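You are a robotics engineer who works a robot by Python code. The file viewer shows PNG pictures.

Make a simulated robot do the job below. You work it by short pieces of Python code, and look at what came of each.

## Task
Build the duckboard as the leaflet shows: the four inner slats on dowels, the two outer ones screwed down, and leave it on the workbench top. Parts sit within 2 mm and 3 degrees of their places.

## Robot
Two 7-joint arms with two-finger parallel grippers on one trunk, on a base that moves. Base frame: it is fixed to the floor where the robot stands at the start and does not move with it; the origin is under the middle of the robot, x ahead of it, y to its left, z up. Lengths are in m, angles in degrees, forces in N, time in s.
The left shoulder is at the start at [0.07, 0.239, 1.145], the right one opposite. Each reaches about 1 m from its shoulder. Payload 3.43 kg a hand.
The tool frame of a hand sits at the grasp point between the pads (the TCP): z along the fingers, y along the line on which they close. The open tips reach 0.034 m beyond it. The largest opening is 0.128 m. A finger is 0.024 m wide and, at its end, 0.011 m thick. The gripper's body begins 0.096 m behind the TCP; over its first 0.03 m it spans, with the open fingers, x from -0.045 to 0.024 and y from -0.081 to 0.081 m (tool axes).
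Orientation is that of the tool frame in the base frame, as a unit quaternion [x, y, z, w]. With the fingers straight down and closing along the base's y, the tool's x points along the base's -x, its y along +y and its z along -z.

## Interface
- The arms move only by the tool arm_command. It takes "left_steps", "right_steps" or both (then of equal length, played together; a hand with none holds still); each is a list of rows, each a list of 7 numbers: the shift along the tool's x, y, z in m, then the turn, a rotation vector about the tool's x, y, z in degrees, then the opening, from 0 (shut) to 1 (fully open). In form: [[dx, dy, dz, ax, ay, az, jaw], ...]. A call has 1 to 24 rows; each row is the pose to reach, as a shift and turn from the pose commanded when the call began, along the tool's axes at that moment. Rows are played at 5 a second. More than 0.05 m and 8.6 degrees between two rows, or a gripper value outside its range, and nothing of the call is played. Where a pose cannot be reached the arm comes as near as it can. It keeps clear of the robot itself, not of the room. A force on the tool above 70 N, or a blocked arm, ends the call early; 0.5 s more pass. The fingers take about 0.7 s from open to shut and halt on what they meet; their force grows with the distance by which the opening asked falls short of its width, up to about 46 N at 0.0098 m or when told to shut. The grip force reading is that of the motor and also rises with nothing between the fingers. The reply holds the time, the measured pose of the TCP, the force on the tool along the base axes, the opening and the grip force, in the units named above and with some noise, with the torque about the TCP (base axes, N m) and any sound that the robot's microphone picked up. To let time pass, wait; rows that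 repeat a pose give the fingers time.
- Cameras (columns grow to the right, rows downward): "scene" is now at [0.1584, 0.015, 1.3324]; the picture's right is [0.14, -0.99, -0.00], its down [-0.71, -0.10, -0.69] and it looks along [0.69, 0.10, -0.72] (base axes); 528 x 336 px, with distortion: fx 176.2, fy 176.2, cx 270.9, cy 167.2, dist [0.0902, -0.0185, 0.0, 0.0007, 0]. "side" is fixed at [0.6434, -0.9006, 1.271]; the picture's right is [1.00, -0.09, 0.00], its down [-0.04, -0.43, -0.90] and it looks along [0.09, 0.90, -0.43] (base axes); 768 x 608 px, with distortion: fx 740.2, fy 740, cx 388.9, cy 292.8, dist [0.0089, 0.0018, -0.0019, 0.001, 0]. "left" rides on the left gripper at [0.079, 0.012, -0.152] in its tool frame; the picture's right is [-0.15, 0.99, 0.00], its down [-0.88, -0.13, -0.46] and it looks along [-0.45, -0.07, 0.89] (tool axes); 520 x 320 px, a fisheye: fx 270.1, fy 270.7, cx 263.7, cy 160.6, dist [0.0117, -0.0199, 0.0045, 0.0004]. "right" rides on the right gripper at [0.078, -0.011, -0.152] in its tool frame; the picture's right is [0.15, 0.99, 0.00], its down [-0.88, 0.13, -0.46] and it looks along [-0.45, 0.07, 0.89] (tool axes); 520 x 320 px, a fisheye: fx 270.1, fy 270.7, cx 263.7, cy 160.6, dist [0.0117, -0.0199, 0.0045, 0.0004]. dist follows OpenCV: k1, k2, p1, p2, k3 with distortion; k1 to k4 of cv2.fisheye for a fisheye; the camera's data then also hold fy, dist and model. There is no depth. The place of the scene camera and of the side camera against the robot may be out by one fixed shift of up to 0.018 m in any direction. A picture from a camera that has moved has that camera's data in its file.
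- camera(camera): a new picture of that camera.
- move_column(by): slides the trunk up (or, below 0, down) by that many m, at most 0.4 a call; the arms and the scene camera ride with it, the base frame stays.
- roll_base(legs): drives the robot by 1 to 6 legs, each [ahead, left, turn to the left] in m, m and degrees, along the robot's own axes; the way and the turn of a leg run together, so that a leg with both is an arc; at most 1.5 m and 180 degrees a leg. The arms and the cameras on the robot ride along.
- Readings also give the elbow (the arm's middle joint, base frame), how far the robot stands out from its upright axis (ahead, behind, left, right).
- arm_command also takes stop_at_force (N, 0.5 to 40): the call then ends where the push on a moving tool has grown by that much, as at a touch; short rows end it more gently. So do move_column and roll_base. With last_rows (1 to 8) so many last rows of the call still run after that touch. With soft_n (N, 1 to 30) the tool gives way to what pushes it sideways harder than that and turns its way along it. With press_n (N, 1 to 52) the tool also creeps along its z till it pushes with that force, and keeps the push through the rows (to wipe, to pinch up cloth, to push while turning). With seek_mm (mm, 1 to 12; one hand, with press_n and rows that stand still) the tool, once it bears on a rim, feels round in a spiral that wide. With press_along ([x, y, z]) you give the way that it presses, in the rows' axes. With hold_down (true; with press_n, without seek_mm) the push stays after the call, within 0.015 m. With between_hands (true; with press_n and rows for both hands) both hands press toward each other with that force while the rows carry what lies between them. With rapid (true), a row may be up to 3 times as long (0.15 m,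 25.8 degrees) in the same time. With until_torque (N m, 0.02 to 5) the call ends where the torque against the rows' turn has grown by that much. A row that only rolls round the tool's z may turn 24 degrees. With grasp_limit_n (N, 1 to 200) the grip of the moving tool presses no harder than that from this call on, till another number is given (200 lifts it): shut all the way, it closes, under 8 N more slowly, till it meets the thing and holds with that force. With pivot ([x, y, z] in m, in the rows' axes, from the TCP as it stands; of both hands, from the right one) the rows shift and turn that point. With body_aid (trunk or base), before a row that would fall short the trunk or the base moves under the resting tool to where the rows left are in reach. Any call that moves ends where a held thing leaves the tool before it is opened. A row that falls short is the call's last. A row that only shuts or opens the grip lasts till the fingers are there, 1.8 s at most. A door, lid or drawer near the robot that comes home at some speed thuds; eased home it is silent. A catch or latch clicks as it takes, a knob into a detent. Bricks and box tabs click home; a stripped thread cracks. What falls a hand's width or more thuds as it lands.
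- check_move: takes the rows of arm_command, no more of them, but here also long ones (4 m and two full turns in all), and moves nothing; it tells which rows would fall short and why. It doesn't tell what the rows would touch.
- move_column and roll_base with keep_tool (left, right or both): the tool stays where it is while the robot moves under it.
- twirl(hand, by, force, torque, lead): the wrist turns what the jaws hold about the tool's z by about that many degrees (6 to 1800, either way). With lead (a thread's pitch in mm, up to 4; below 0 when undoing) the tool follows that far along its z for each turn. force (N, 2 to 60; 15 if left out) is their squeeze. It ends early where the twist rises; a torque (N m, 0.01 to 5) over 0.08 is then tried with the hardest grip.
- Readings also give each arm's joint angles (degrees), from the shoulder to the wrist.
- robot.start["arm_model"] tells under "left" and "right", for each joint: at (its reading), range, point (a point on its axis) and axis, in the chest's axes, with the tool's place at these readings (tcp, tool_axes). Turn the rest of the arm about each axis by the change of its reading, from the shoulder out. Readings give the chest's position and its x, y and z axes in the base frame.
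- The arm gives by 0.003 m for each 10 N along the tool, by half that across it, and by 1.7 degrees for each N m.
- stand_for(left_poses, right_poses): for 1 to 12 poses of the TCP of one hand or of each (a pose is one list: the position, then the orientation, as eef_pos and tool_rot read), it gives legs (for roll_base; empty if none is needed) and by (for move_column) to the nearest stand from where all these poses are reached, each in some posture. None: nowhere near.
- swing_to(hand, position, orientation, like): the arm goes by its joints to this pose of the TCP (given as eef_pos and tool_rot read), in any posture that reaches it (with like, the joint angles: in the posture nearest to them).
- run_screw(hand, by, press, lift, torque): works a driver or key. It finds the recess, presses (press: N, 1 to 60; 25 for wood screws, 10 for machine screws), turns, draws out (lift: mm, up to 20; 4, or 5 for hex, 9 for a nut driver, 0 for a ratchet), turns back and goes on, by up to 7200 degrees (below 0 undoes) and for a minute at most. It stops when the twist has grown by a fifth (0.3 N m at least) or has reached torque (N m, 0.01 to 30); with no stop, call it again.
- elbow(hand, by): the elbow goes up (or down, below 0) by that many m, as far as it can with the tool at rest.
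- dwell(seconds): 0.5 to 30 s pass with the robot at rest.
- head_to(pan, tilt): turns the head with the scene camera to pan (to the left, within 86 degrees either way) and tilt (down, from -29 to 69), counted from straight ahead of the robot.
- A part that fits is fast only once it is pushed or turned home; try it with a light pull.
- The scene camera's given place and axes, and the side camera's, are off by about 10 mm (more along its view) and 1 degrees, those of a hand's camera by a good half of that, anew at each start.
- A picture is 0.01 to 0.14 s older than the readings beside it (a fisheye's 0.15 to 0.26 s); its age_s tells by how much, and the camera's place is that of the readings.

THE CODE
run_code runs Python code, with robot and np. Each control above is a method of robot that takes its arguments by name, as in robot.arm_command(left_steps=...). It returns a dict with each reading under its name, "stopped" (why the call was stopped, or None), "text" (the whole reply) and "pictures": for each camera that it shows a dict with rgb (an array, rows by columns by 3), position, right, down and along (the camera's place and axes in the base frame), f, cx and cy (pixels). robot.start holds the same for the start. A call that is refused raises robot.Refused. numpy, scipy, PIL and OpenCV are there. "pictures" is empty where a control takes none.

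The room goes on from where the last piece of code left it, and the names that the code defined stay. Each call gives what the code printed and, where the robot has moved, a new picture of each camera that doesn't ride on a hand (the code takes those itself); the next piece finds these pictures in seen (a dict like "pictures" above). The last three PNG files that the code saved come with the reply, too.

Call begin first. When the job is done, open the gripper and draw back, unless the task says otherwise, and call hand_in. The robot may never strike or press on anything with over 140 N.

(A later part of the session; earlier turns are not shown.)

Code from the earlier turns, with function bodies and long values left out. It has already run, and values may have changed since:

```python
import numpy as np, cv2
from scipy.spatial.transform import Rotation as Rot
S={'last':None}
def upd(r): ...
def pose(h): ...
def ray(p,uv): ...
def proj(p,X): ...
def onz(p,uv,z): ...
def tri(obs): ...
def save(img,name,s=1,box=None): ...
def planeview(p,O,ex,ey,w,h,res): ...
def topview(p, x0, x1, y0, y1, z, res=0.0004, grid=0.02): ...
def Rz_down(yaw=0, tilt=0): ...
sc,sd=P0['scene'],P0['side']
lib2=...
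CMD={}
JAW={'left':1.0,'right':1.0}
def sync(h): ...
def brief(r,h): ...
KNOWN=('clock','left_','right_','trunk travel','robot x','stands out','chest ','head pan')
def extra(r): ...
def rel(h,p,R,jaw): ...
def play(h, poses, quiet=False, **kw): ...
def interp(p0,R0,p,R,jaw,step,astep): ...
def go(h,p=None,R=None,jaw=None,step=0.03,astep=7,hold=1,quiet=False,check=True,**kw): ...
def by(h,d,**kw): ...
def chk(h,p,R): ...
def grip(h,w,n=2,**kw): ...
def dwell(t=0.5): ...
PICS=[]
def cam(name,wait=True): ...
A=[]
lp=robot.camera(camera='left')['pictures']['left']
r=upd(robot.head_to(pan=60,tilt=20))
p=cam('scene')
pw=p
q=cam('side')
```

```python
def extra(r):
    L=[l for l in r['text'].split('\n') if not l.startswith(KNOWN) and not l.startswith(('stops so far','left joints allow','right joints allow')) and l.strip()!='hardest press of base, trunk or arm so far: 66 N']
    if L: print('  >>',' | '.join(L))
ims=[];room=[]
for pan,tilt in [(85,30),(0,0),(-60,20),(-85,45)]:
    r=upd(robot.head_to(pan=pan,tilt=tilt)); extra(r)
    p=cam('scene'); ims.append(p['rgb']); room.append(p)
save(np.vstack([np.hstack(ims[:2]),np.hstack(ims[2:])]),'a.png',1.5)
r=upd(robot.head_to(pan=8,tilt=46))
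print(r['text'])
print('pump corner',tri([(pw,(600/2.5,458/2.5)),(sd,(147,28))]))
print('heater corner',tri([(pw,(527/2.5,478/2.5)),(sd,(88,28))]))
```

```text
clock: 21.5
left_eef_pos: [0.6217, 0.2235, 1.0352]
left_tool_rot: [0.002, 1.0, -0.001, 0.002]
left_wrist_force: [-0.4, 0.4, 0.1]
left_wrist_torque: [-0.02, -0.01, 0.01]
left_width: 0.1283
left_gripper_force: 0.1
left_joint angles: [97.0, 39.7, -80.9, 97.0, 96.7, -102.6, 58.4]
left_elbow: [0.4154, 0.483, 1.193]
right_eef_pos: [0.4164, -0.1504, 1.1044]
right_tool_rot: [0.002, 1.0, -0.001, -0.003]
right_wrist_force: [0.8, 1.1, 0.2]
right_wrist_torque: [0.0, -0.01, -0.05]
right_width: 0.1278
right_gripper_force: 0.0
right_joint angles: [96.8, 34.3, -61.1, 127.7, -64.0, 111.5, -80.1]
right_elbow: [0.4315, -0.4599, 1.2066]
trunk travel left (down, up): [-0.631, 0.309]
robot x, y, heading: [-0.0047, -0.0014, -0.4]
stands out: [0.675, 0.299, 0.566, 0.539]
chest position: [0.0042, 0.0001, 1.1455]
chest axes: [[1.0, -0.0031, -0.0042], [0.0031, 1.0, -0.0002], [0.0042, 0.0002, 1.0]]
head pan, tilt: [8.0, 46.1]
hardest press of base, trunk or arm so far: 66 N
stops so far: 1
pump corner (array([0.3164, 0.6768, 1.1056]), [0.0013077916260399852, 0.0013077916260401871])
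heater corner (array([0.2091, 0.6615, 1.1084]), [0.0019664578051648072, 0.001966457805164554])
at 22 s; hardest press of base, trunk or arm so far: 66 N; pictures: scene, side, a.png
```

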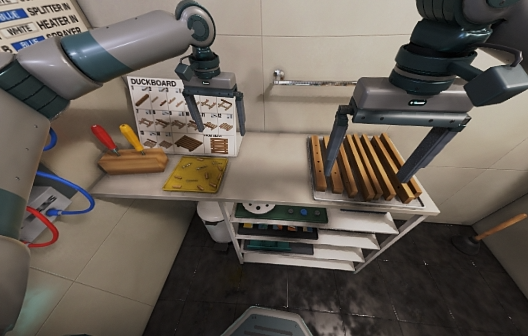

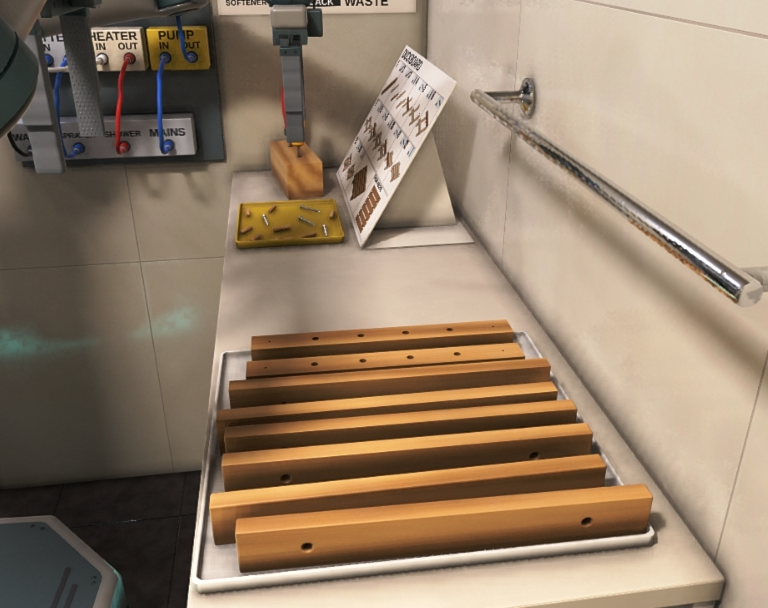

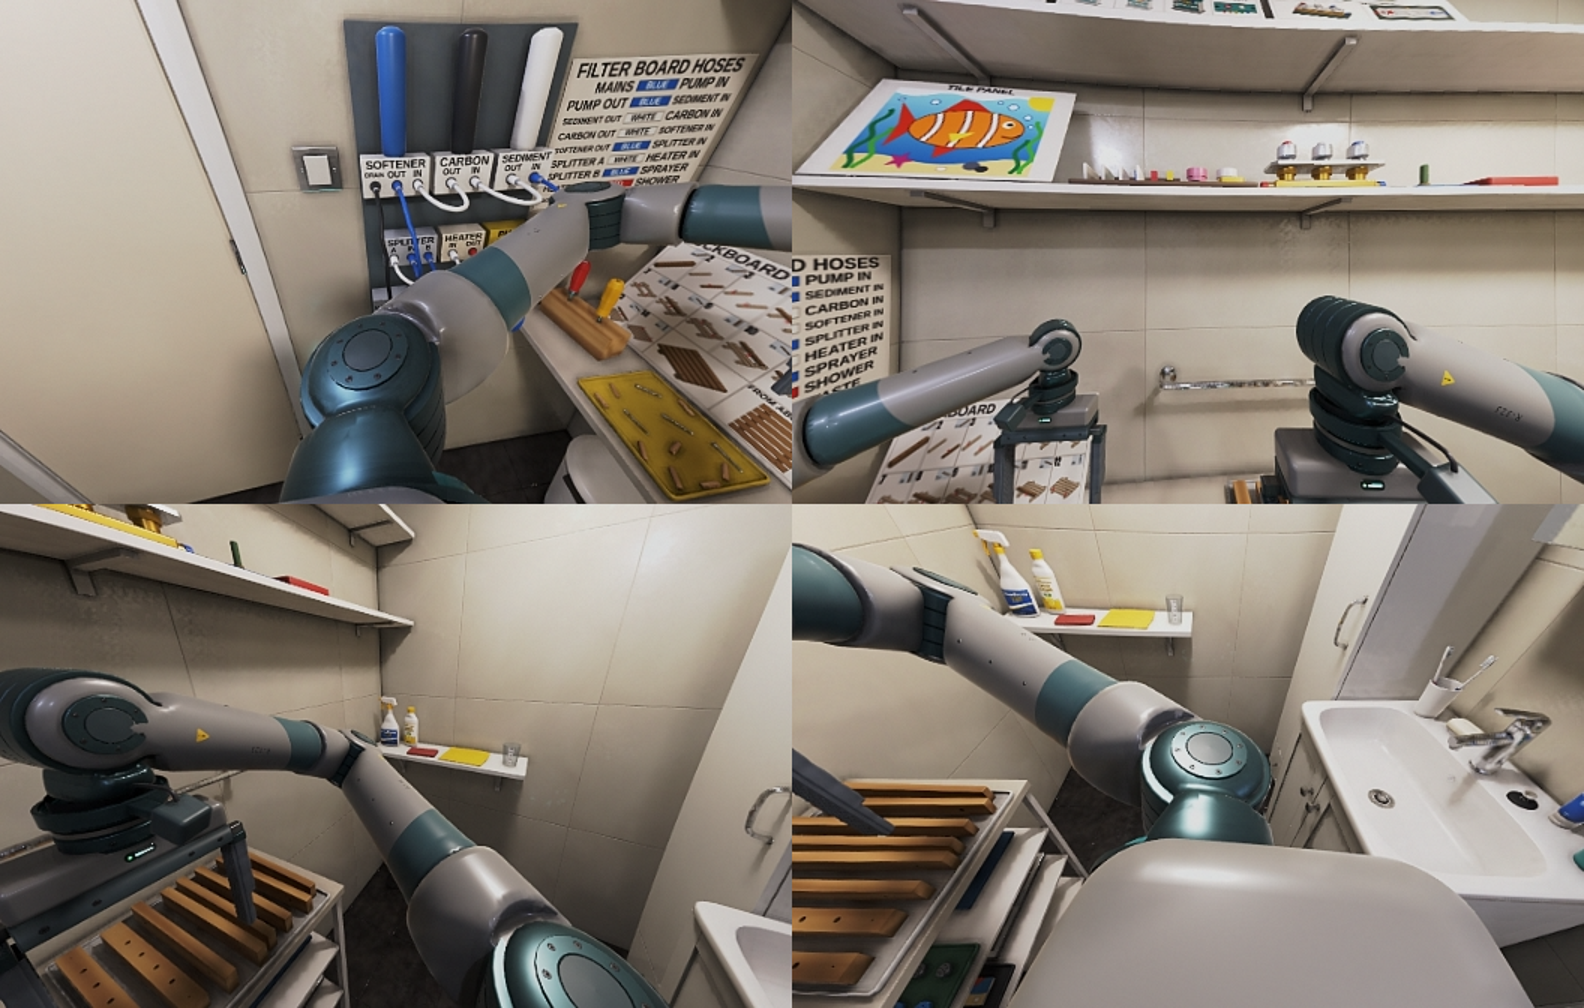

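```python
p=room[3]
for z in (0.8,0.85,0.9):
    print(z,onz(p,[(1303/1.5-528,703/1.5-336),(1405/1.5-528,893/1.5-336)],z))
print('sink corner',tri([(room[3],(1303/1.5-528,703/1.5-336)),(room[2],(695/1.5,903/1.5-336))]))
p=room[1]
for uv in [(792/1.5-528,178/1.5),(1200/1.5-528,190/1.5),(1200/1.5-528,213/1.5),(1310/1.5-528,226/1.5),(1165/1.5-528,385/1.5)]:
    d=ray(p,uv)[0]
    print(uv,[ (p['position']+d*(x-p['position'][0])/d[0]).round(3) for x in (0.7,0.88)])
print('rail',tri([(sc,(826/3,248/3)),(sd,(476,96))]))
print('wall/bench', onz(sd,[(722,575),(474,241)],0.805))
lib3=r'''
AM=robot.start['arm_model']
def fk(h,q,st=None):
    st=st or S['last']; m=AM[h]
    T=np.eye(4); pts=[]
    for i in range(7):
        a=np.array(m['axis'][i],float); a/=np.linalg.norm(a); p=np.array(m['point'][i],float)
        pts.append(T[:3,:3]@p+T[:3,3])
        Rm=Rot.from_rotvec(a*np.radians(q[i]-m['at'][i])).as_matrix()
        Ti=np.eye(4); Ti[:3,:3]=Rm; Ti[:3,3]=p-Rm@p
        T=T@Ti
    tcp=T[:3,:3]@np.array(m['tcp'])+T[:3,3]; Rt=T[:3,:3]@np.array(m['tool_axes']).T
    C=np.array(st['chest axes']).T; c=np.array(st['chest position'])
    return c+C@tcp, Rot.from_matrix(C@Rt), c+np.array(pts)@C.T
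def state(h):
    s=S['last']; print(h,'elbow',s[h+'_elbow'],'q',s[h+'_joint angles'],'chest',s['chest position'],'base',s['robot x, y, heading'])
'''
open('lib3.py','w').write(lib3); exec(lib3)
for h in('left','right'):
    t,R,pts=fk(h,S['last'][h+'_joint angles']); print(t,pose(h)[0],R.as_quat(),pts); state(h)
```

```text
0.8 [[-0.2348 -0.9303  0.8   ]
 [-0.2959 -0.3202  0.8   ]]
0.85 [[-0.2069 -0.8534  0.85  ]
 [-0.2623 -0.3002  0.85  ]]
0.9 [[-0.1789 -0.7765  0.9   ]
 [-0.2286 -0.2801  0.9   ]]
sink corner (array([-0.263 , -1.0077,  0.7498]), [0.0001383470979910661, 0.00013834709799086112])
(0.0, 118.66666666666667) [array([0.7  , 0.718, 1.558]), array([0.88 , 0.966, 1.602])]
(272.0, 126.66666666666667) [array([ 0.7  , -0.006,  1.548]), array([ 0.88 , -0.008,  1.589])]
(272.0, 142.0) [array([ 0.7  , -0.007,  1.503]), array([ 0.88 , -0.008,  1.528])]
(345.33333333333337, 150.66666666666666) [array([ 0.7  , -0.22 ,  1.477]), array([ 0.88 , -0.296,  1.493])]
(248.66666666666663, 256.6666666666667) [array([0.7  , 0.061, 1.17 ]), array([0.88 , 0.083, 1.08 ])]
rail (array([0.8545, 0.0975, 1.0709]), [0.004510132228532893, 0.004510132228533045])
wall/bench [[ 0.9524 -0.4879  0.805 ]
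 [ 0.897   0.2465  0.805 ]]
[0.6174 0.2242 1.0359] [0.6217 0.2235 1.0352] [0.0018 1.     0.0009 0.004 ] [[0.0699 0.1629 1.1459]
 [0.0701 0.239  1.1459]
 [0.1685 0.3208 1.1579]
 [0.4179 0.4868 1.1937]
 [0.4996 0.4146 1.2214]
 [0.6156 0.2238 1.2719]
 [0.616  0.2239 1.2169]]
left elbow [0.4154, 0.483, 1.193] q [97.0, 39.7, -80.9, 97.0, 96.7, -102.6, 58.4] chest [0.0042, 0.0001, 1.1455] base [-0.0047, -0.0014, -0.4]
[ 0.4103 -0.1504  1.1059] [ 0.4164 -0.1504  1.1044] [ 0.0016  1.     -0.0003 -0.0006] [[ 0.0689 -0.1637  1.1459]
 [ 0.0687 -0.2399  1.1459]
 [ 0.1739 -0.3127  1.1584]
 [ 0.4335 -0.4588  1.2053]
 [ 0.4464 -0.3602  1.258 ]
 [ 0.4106 -0.1502  1.3419]
 [ 0.4106 -0.1503  1.2869]]
right elbow [0.4315, -0.4599, 1.2066] q [96.8, 34.3, -61.1, 127.7, -64.0, 111.5, -80.1] chest [0.0042, 0.0001, 1.1455] base [-0.0047, -0.0014, -0.4]
at 22 s; hardest press of base, trunk or arm so far: 66 N; pictures: none, as the robot has not moved
```

```python
p=cam('scene')
print({k:v for k,v in p.items() if k in('position','right','along')})
print({k:v for k,v in sc.items() if k in('position','right','along')})
a=topview(sc,0.44,0.92,-0.5,0.7,0.81,0.001,0.1); b=topview(p,0.44,0.92,-0.5,0.7,0.81,0.001,0.1)
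save(np.vstack([a,b]),'a.png')
def shift(a,b):
    a=cv2.cvtColor(a,cv2.COLOR_RGB2GRAY).astype(np.float32); b=cv2.cvtColor(b,cv2.COLOR_RGB2GRAY).astype(np.float32)
    W=np.eye(2,3,dtype=np.float32)
    cc,W=cv2.findTransformECC(a,b,W,cv2.MOTION_TRANSLATION,(3,100,1e-6),None,5); return cc,W[:,2]
for box in [(0.46,0.70,0.22,0.46),(0.47,0.6,-0.22,-0.05)]:
    print(shift(topview(sc,*box,0.81,0.001,0),topview(p,*box,0.81,0.001,0)))
```

```text
{'position': array([0.1582, 0.0133, 1.334 ]), 'right': array([ 0.1356, -0.9908, -0.0003]), 'along': array([ 0.6842,  0.0939, -0.7232])}
{'position': array([0.1584, 0.015 , 1.3324]), 'right': array([ 0.1407, -0.9901, -0.0003]), 'along': array([ 0.6875,  0.0979, -0.7195])}
(0.921683736558108, array([ 0.7659, -0.0044], dtype=float32))
(0.9848050243298506, array([0.2094, 0.0408], dtype=float32))
at 22 s; hardest press of base, trunk or arm so far: 66 N; pictures: scene, side, a.png
```

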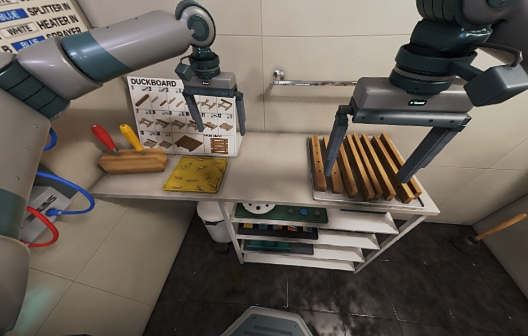

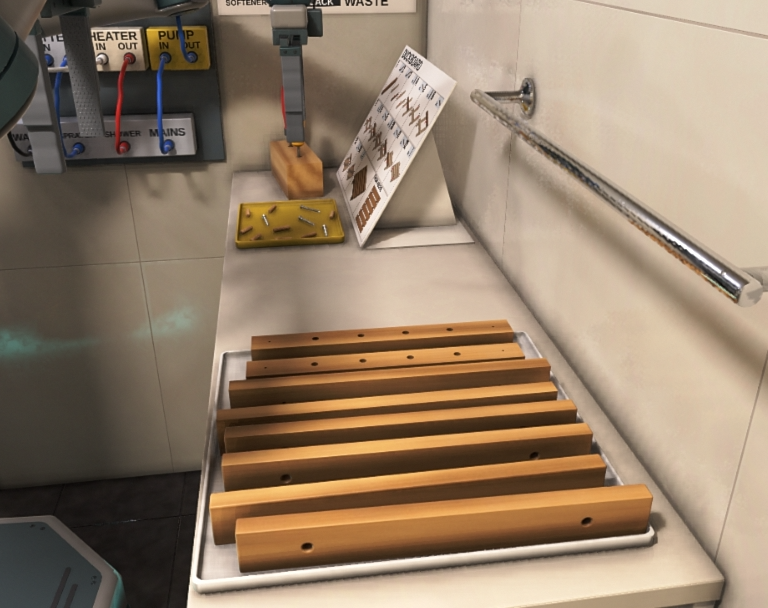

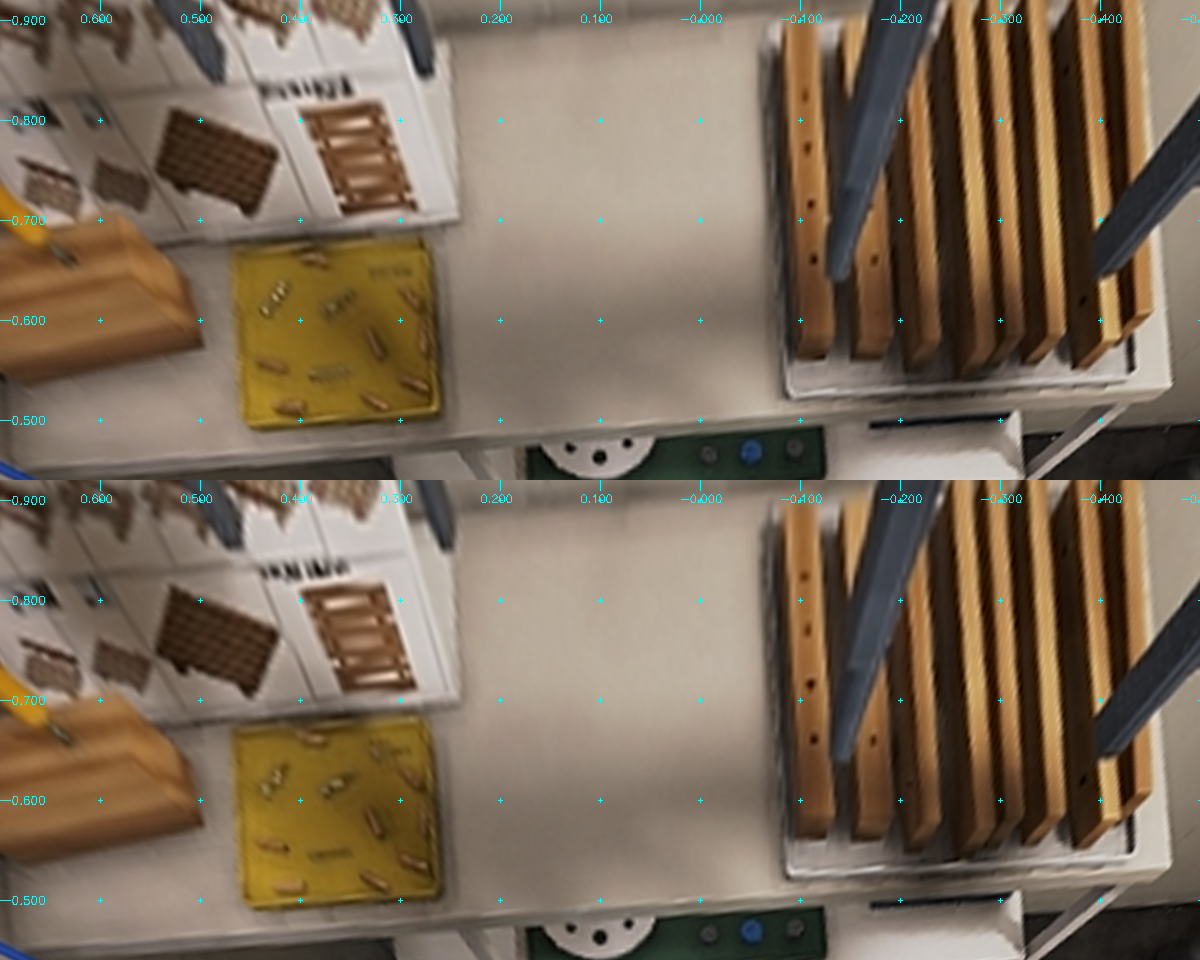

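```python
r=upd(robot.roll_base(legs=[[0.09,0,0],[0,-0.19,0]],stop_at_force=10)); print(r['text'])
sync('left'); sync('right')
```

```text
clock: 28.6
left_eef_pos: [0.7126, 0.0382, 1.0341]
left_tool_rot: [0.002, 1.0, -0.001, 0.002]
left_wrist_force: [0.8, -0.1, 0.0]
left_wrist_torque: [-0.02, -0.04, 0.01]
left_width: 0.1283
left_gripper_force: 0.0
left_joint angles: [97.0, 39.7, -80.8, 97.0, 96.8, -102.6, 58.4]
left_elbow: [0.5058, 0.2971, 1.1958]
right_eef_pos: [0.5054, -0.3385, 1.1047]
right_tool_rot: [0.002, 1.0, -0.001, -0.003]
right_wrist_force: [-0.2, 0.0, -0.3]
right_wrist_torque: [0.01, 0.01, -0.03]
right_width: 0.1278
right_gripper_force: 0.1
right_joint angles: [96.8, 34.3, -61.1, 127.7, -64.0, 111.5, -80.1]
right_elbow: [0.5217, -0.6463, 1.2078]
trunk travel left (down, up): [-0.627, 0.313]
robot x, y, heading: [0.0865, -0.1876, -0.2]
stands out: [0.674, 0.299, 0.567, 0.538]
chest position: [0.0936, -0.186, 1.1461]
chest axes: [[1.0, -0.003, -0.0042], [0.003, 1.0, -0.0006], [0.0042, 0.0006, 1.0]]
head pan, tilt: [8.0, 46.1]
hardest press of base, trunk or arm so far: 66 N
stops so far: 1
at 29 s; hardest press of base, trunk or arm so far: 66 N; pictures: scene, side
```

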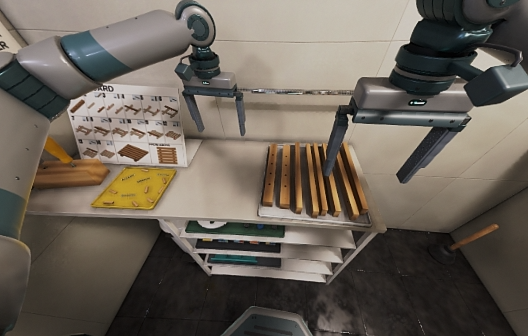

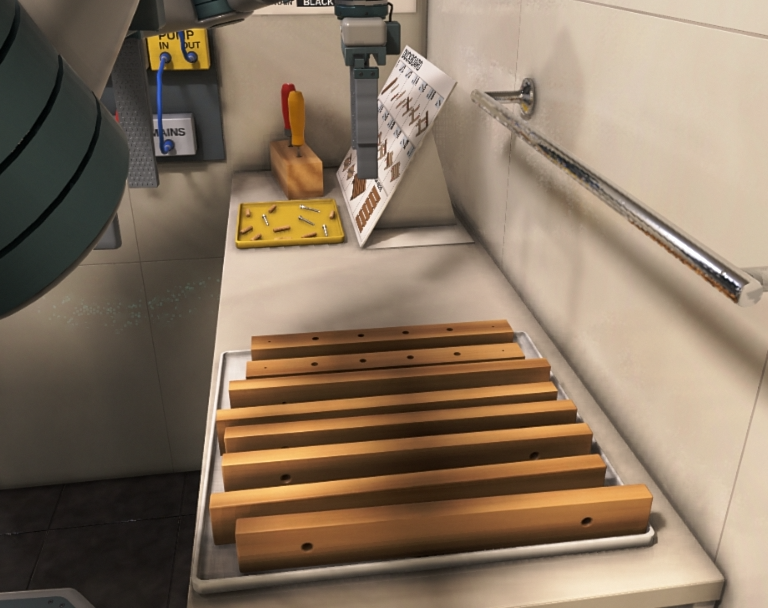

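```python
lib4=r'''
def safe(h,p=None,R=None,jaw=None,chunk=0.06,achunk=14,ymax=0.485,quiet=False):
    p0,R0=CMD[h]; p=p0 if p is None else np.array(p,float); R=R0 if R is None else R; jaw=JAW[h] if jaw is None else jaw
    c=chk(h,p,R)
    if 'every row is in reach' not in c: raise RuntimeError('reach: '+c)
    for q,Q,j in interp(p0,R0,p,R,jaw,chunk,achunk):
        r=go(h,q,Q,j,hold=0,quiet=True,check=False)
        if r['stopped']: brief(r,h); raise RuntimeError('stopped')
        e=S['last']['left_elbow']
        if h=='left' and e[1]>ymax and e[0]<0.5: state(h); raise RuntimeError('elbow near the wall')
    r=go(h,hold=0,quiet=quiet,check=False)
    if not quiet: state(h)
    return r
'''
open('lib4.py','w').write(lib4); exec(lib4)
safe('left',[0.70,0.15,1.07],Rz_down(10,45))
safe('left',[0.72,0.33,1.06],Rz_down(10,50))
p=cam('left'); save(p['rgb'][::-1,::-1],'a.png',2.5)
```

```text
left t=33.6 pos [0.6975 0.1504 1.0708] F [-0.4, -0.5, 0.4] T [0.02, -0.02, -0.01] w 0.1283 g 0.1 stopped: None
left elbow [0.3817, 0.4173, 1.1774] q [97.7, 62.9, -80.9, 130.6, 59.1, -89.2, 75.4] chest [0.0939, -0.1867, 1.1412] base [0.0865, -0.1875, -0.2]
left t=38.4 pos [0.7172 0.3294 1.0618] F [0.5, -0.4, 0.1] T [0.01, -0.04, -0.01] w 0.1283 g 0.2 stopped: None
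left elbow [0.2533, 0.4724, 1.148] q [90.6, 81.9, -78.4, 118.5, 58.1, -66.8, 51.7] chest [0.0933, -0.187, 1.1414] base [0.0865, -0.1875, -0.2]
at 39 s; hardest press of base, trunk or arm so far: 66 N; pictures: scene, side, a.png
```

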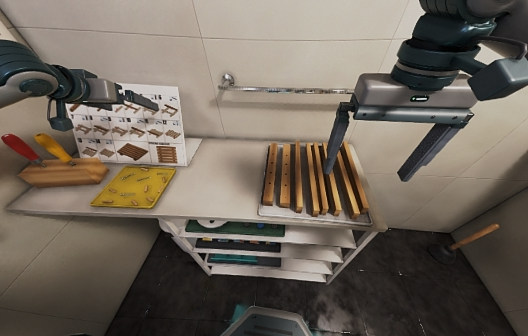

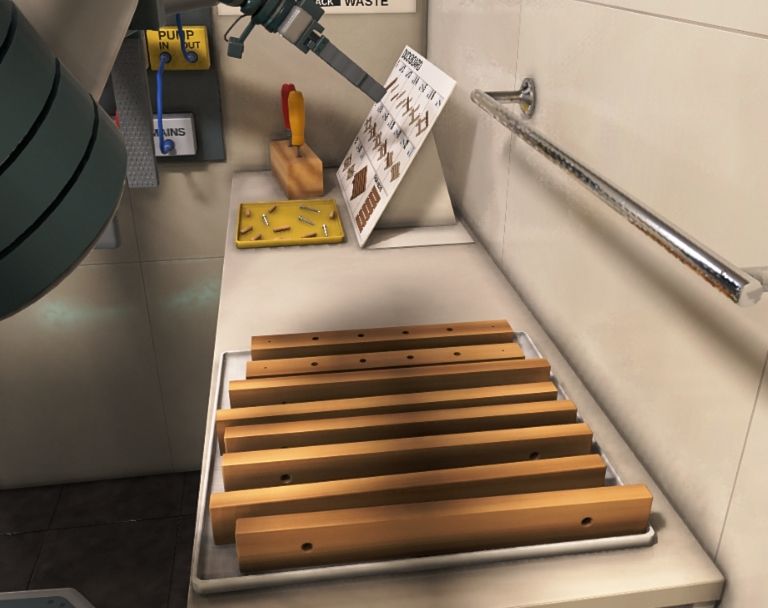

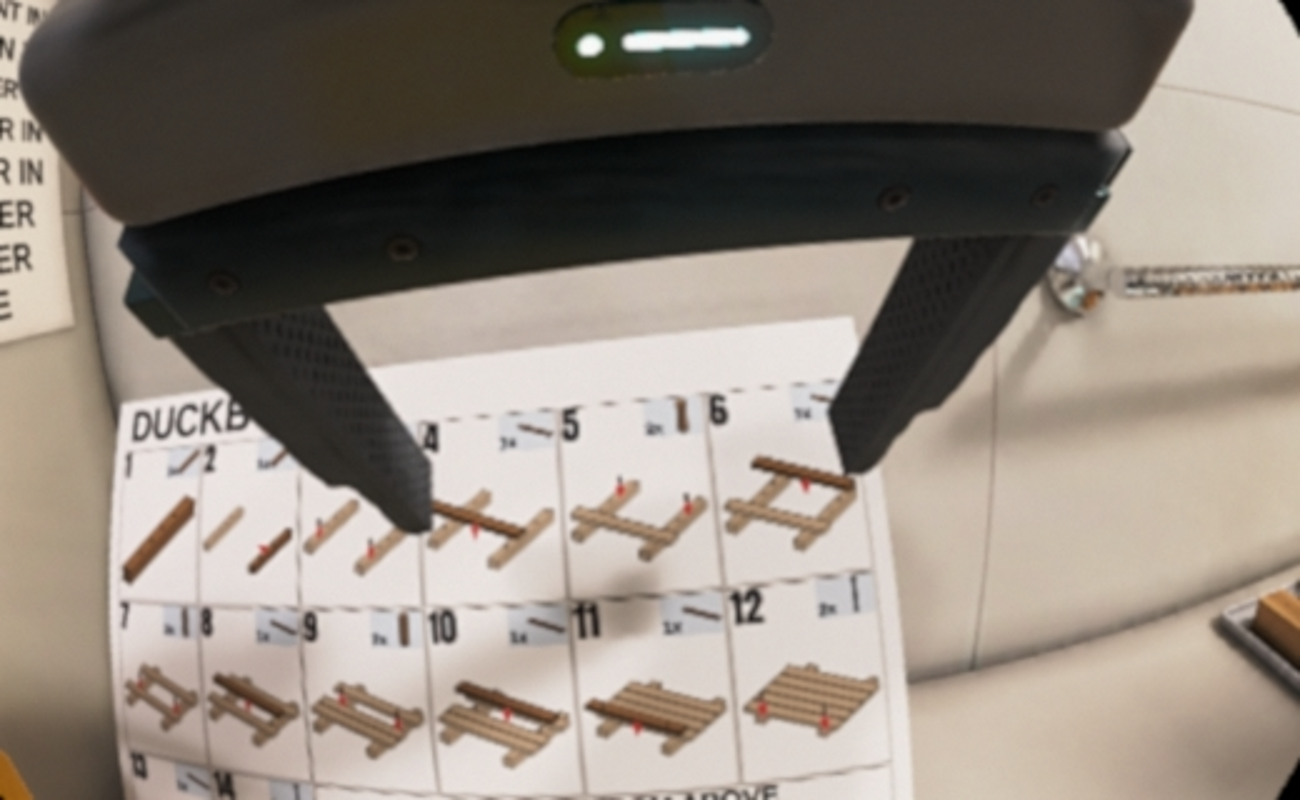

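```python
LP=[p]
r=upd(robot.elbow(hand='left',by=-0.12)); extra(r); state('left'); sync('left')
safe('left',[0.725,0.40,1.05],Rz_down(28,50))
p=cam('left'); LP.append(p); save(p['rgb'][::-1,::-1],'a.png',2.5)
safe('left',[0.70,0.39,0.98],Rz_down(28,42))
p=cam('left'); LP.append(p); save(p['rgb'][::-1,::-1],'b.png',2.5)
```

```text
left elbow [0.2896, 0.4458, 1.0335] q [40.0, 68.5, -13.8, 118.5, 53.1, -84.6, 39.1] chest [0.0937, -0.187, 1.1418] base [0.0865, -0.1875, -0.2]
left t=43.8 pos [0.7256 0.3986 1.0493] F [-0.3, 0.8, -0.3] T [0.0, -0.03, -0.01] w 0.1283 g 0.1 stopped: None
left elbow [0.3044, 0.4428, 1.0306] q [41.6, 66.9, -16.4, 113.2, 41.1, -91.0, 48.2] chest [0.0936, -0.1871, 1.1418] base [0.0865, -0.1875, -0.2]
left t=46.5 pos [0.7014 0.3899 0.9795] F [0.3, 0.6, 0.3] T [0.01, 0.03, -0.01] w 0.1283 g 0.0 stopped: None
left elbow [0.2771, 0.4484, 1.0182] q [33.0, 68.4, -15.2, 114.4, 45.0, -90.0, 51.4] chest [0.0935, -0.1871, 1.1418] base [0.0865, -0.1875, -0.2]
at 47 s; hardest press of base, trunk or arm so far: 66 N; pictures: scene, side, a.png, b.png
```

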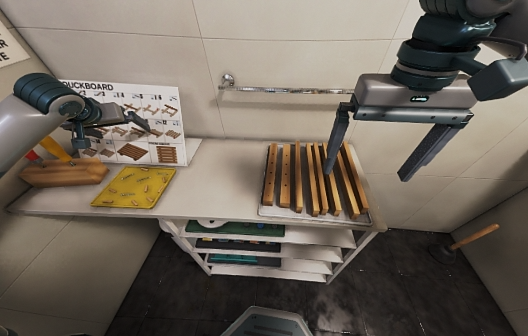

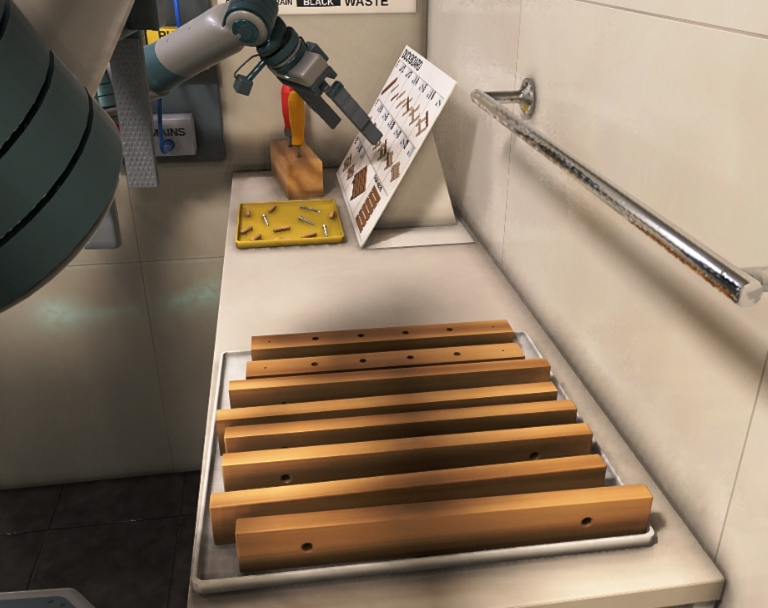

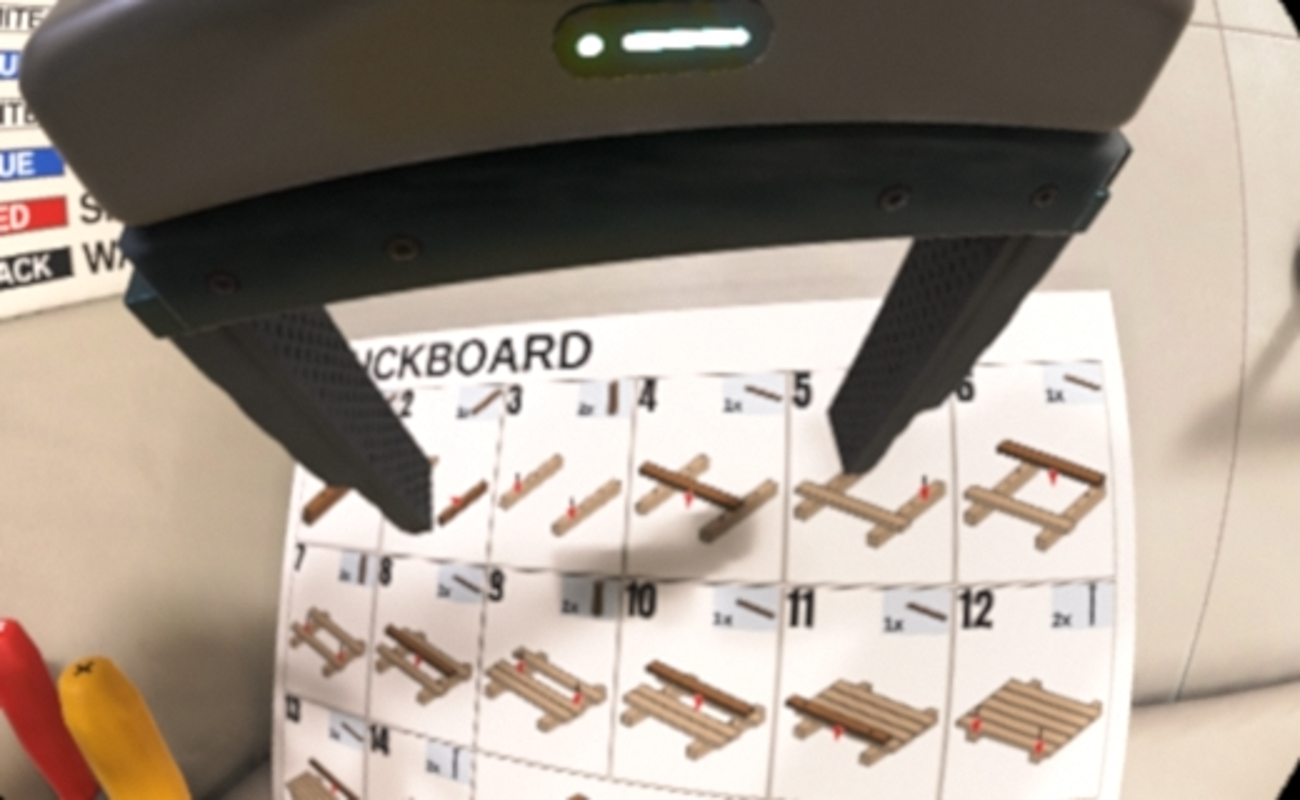

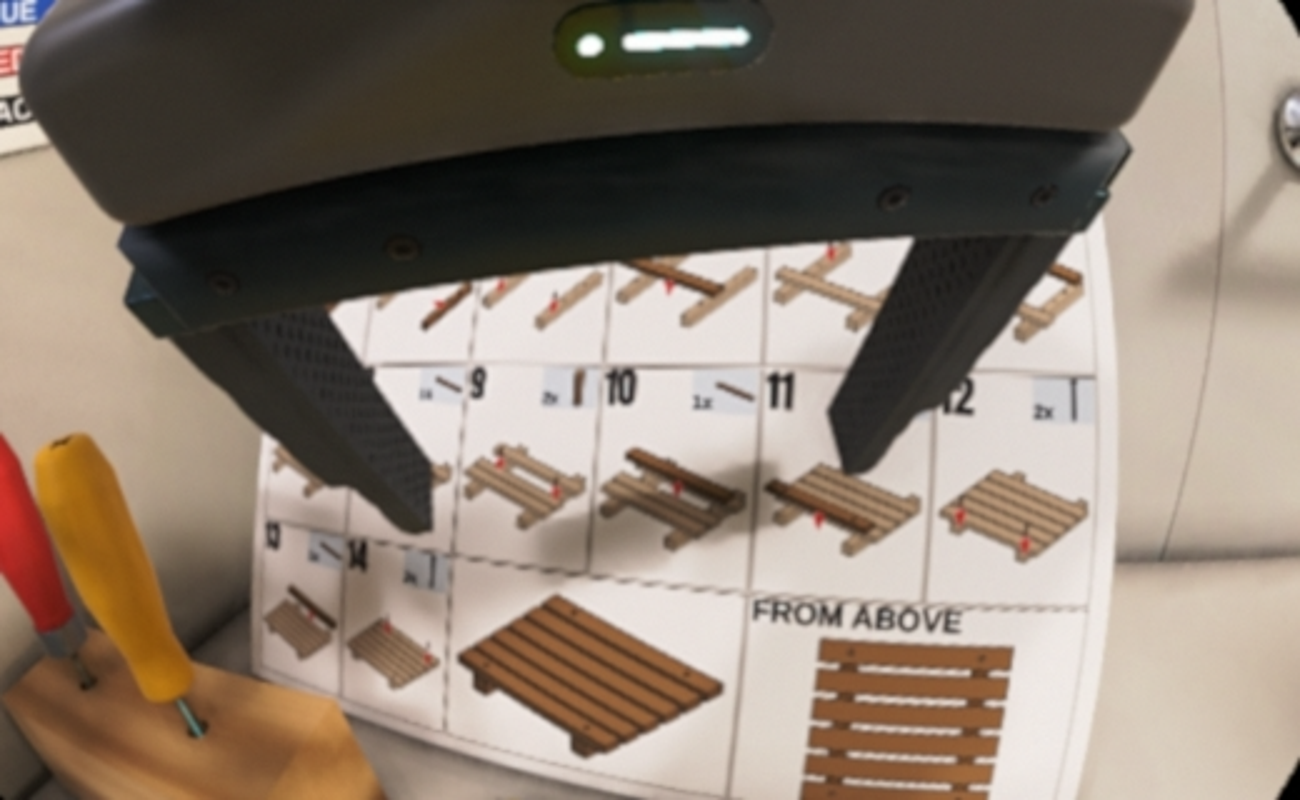

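```python
def uvf(x,y): return (519-(x/2.5-0.3),319-(y/2.5-0.3))
TR,e=tri([(LP[0],uvf(853,317)),(LP[1],uvf(1110,290))]); print(TR,e)
p0=PICS[0]
BR,e=tri([(p0,uvf(763,703)),(sd,(362,248))]); print(BR,e)
TL,e=tri([(LP[0],uvf(122,403)),(sd,(406.5,45.5))]); print(TL,e)
ex=(TR-TL); W=np.linalg.norm(ex); ex/=W; ey=BR-TR; ey-=ex*(ey@ex); H=np.linalg.norm(ey); ey/=H; print(W,H)
for n,p in zip('abc',[LP[0],LP[1],LP[2]]):
    save(planeview(p,TL-ex*0.01-ey*0.0,ex,ey,W+0.02,H+0.01,0.0003),n+'.png')
safe('left',[0.66,0.33,1.03],Rz_down(15,30))
```

```text
[0.8593 0.2428 1.0547] [0.00036725127134683424, 0.0003672512713466182]
[0.7074 0.2327 0.8059] [0.0010497089935121977, 0.001049708993512251]
[0.825  0.6382 1.0643] [0.006610191385229637, 0.006610191385229558]
0.3969842047432405 0.29171185051777326
left t=49.2 pos [0.6612 0.3295 1.0283] F [0.0, -0.5, -0.4] T [0.02, -0.01, 0.01] w 0.1283 g 0.0 stopped: None
left elbow [0.3004, 0.4485, 1.0555] q [46.8, 68.9, -18.8, 116.7, 64.9, -102.8, 43.7] chest [0.0946, -0.1856, 1.1425] base [0.0865, -0.1875, -0.2]
at 49 s; hardest press of base, trunk or arm so far: 66 N; pictures: scene, side, a.png, b.png, c.png
```

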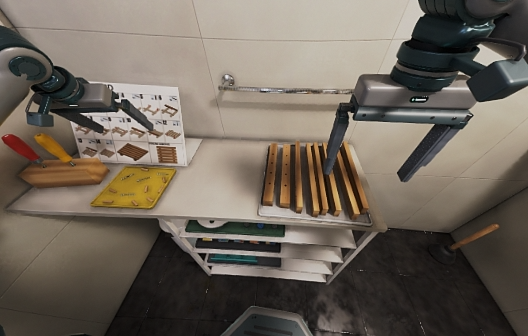

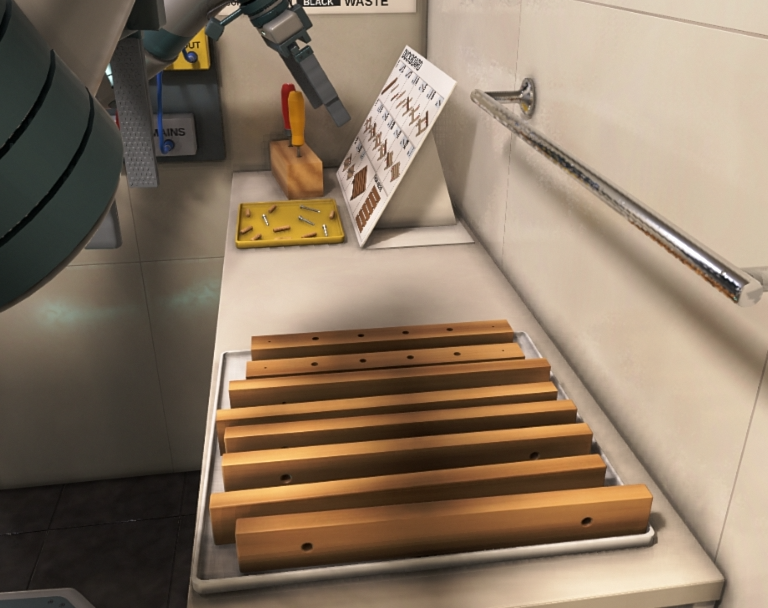

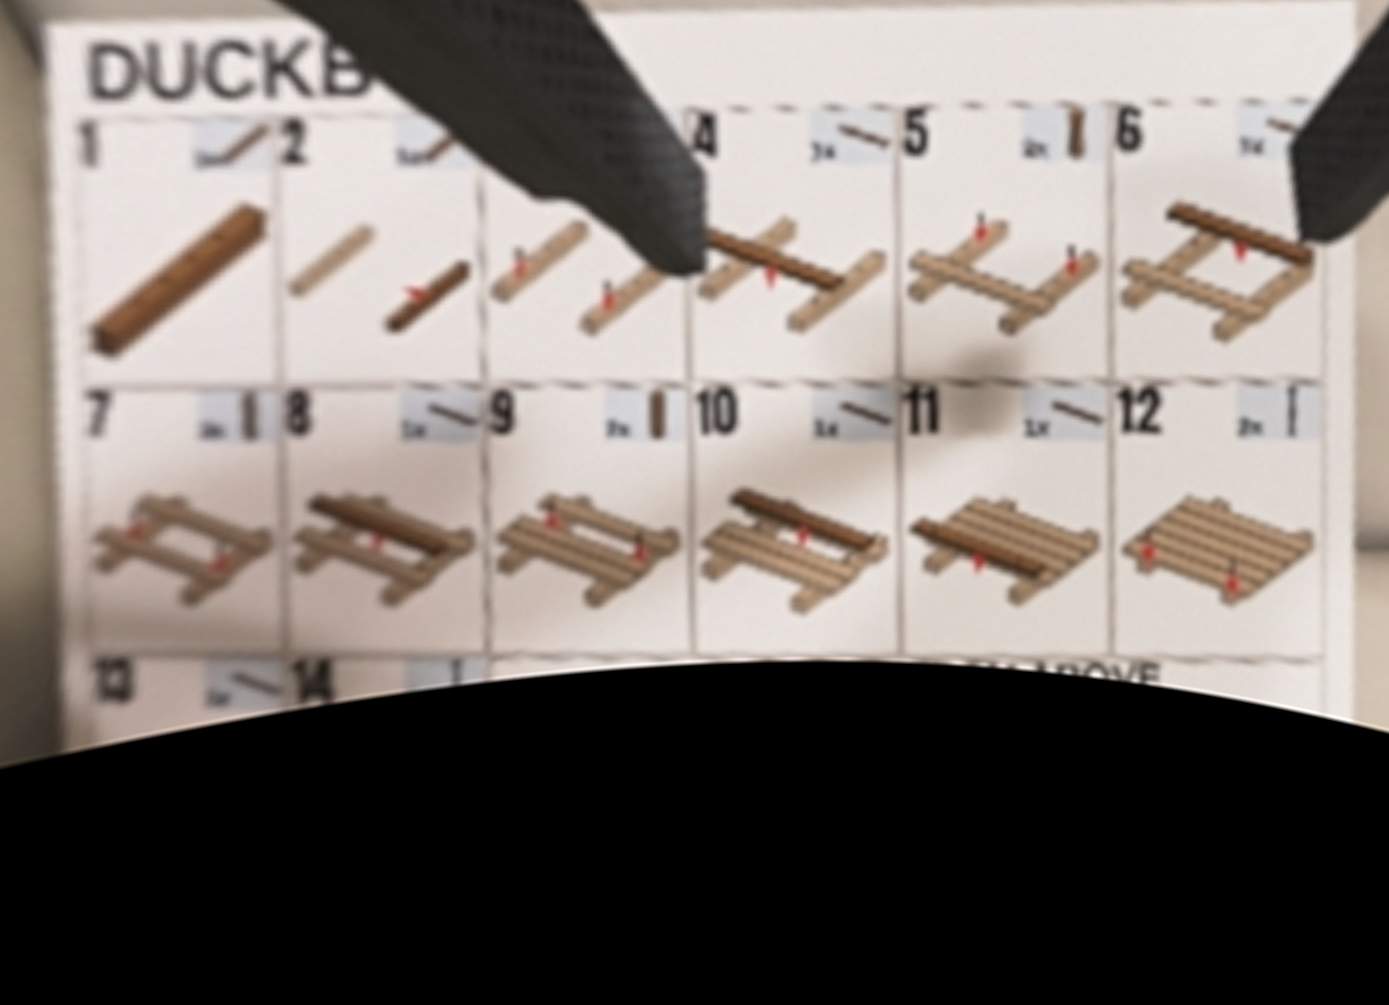

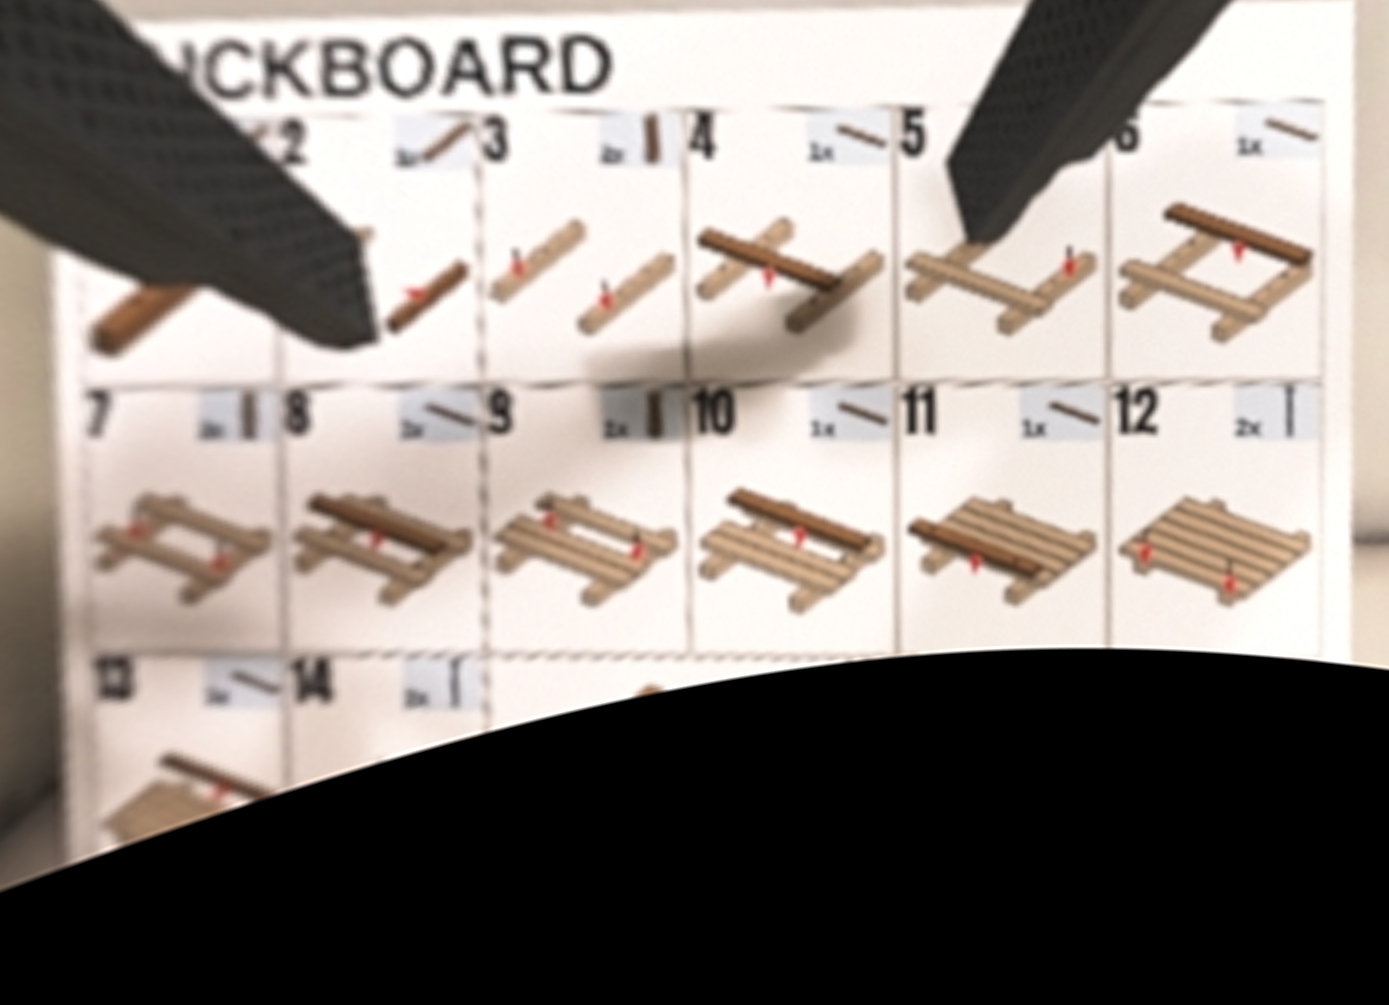

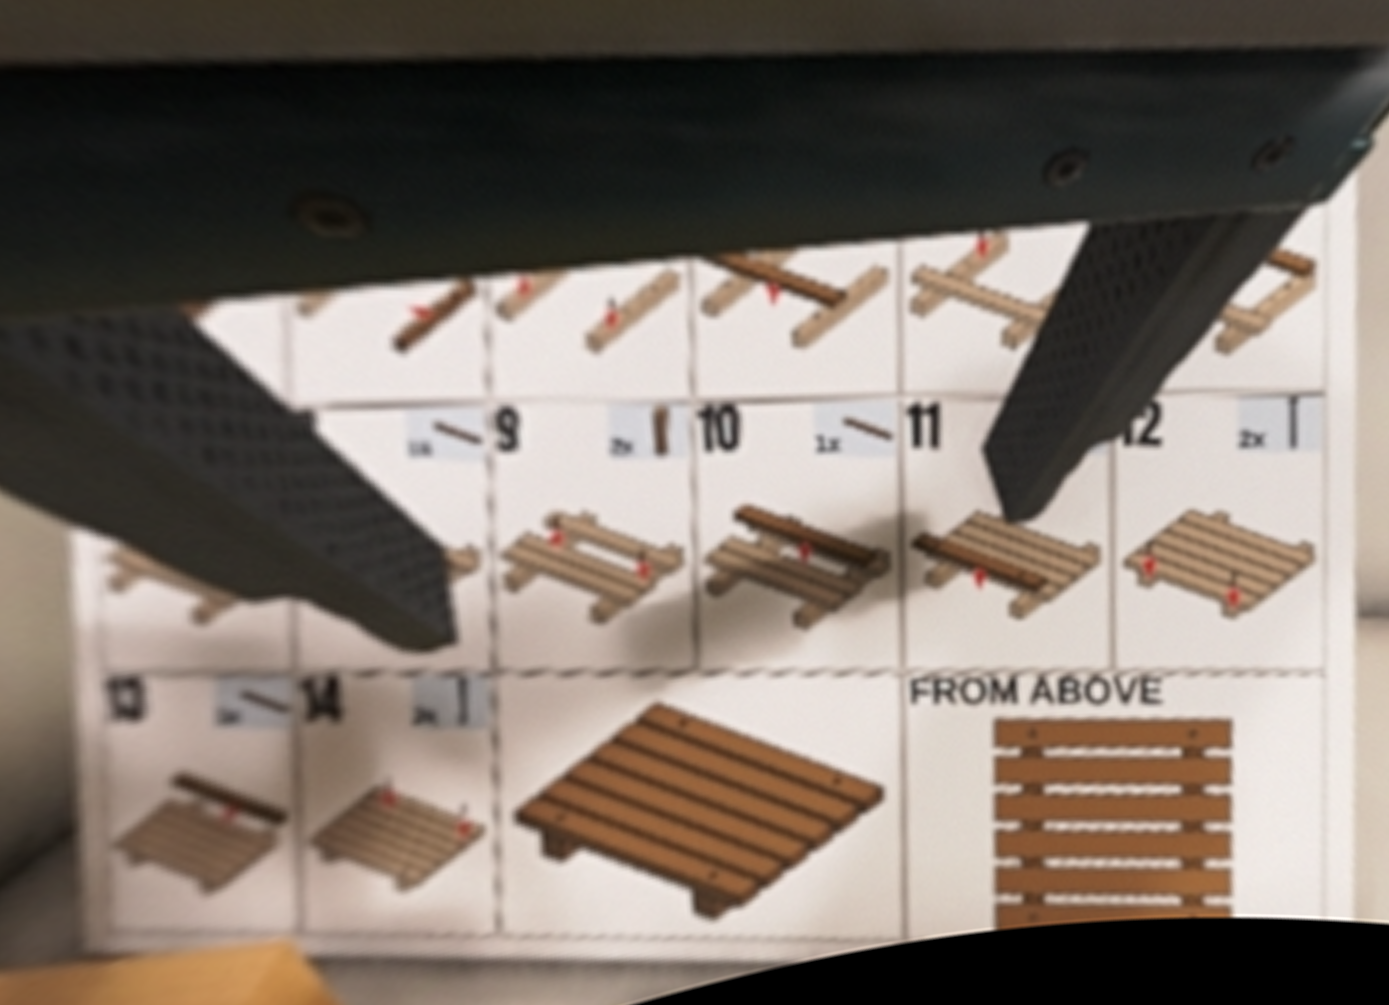

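```python
safe('left',[0.60,0.26,1.05],Rz_down(0,0))
safe('right',[0.66,-0.28,1.03],Rz_down(4,0))
p=cam('right'); save(p,'a.png',2.5); RP=[p]
save(topview(p,0.5,0.92,-0.5,-0.05,0.84,0.0004),'b.png')
```

```text
left t=52.3 pos [0.6011 0.2605 1.0492] F [0.4, -0.8, -0.3] T [0.0, 0.0, -0.01] w 0.1283 g 0.1 stopped: None
left elbow [0.35, 0.4398, 1.1369] q [82.6, 67.6, -56.9, 109.2, 95.7, -115.5, 42.2] chest [0.0931, -0.1856, 1.1448] base [0.0865, -0.1875, -0.2]
right t=57.3 pos [ 0.6572 -0.2799  1.0326] F [-0.5, 0.0, 0.3] T [0.03, -0.02, 0.03] w 0.1278 g 0.1 stopped: None
right elbow [0.547, -0.5976, 1.207] q [99.5, 27.5, -82.5, 103.5, -79.5, 99.4, -107.0] chest [0.0939, -0.1859, 1.1397] base [0.0865, -0.1875, -0.2]
at 58 s; hardest press of base, trunk or arm so far: 66 N; pictures: scene, side, a.png, b.png
```

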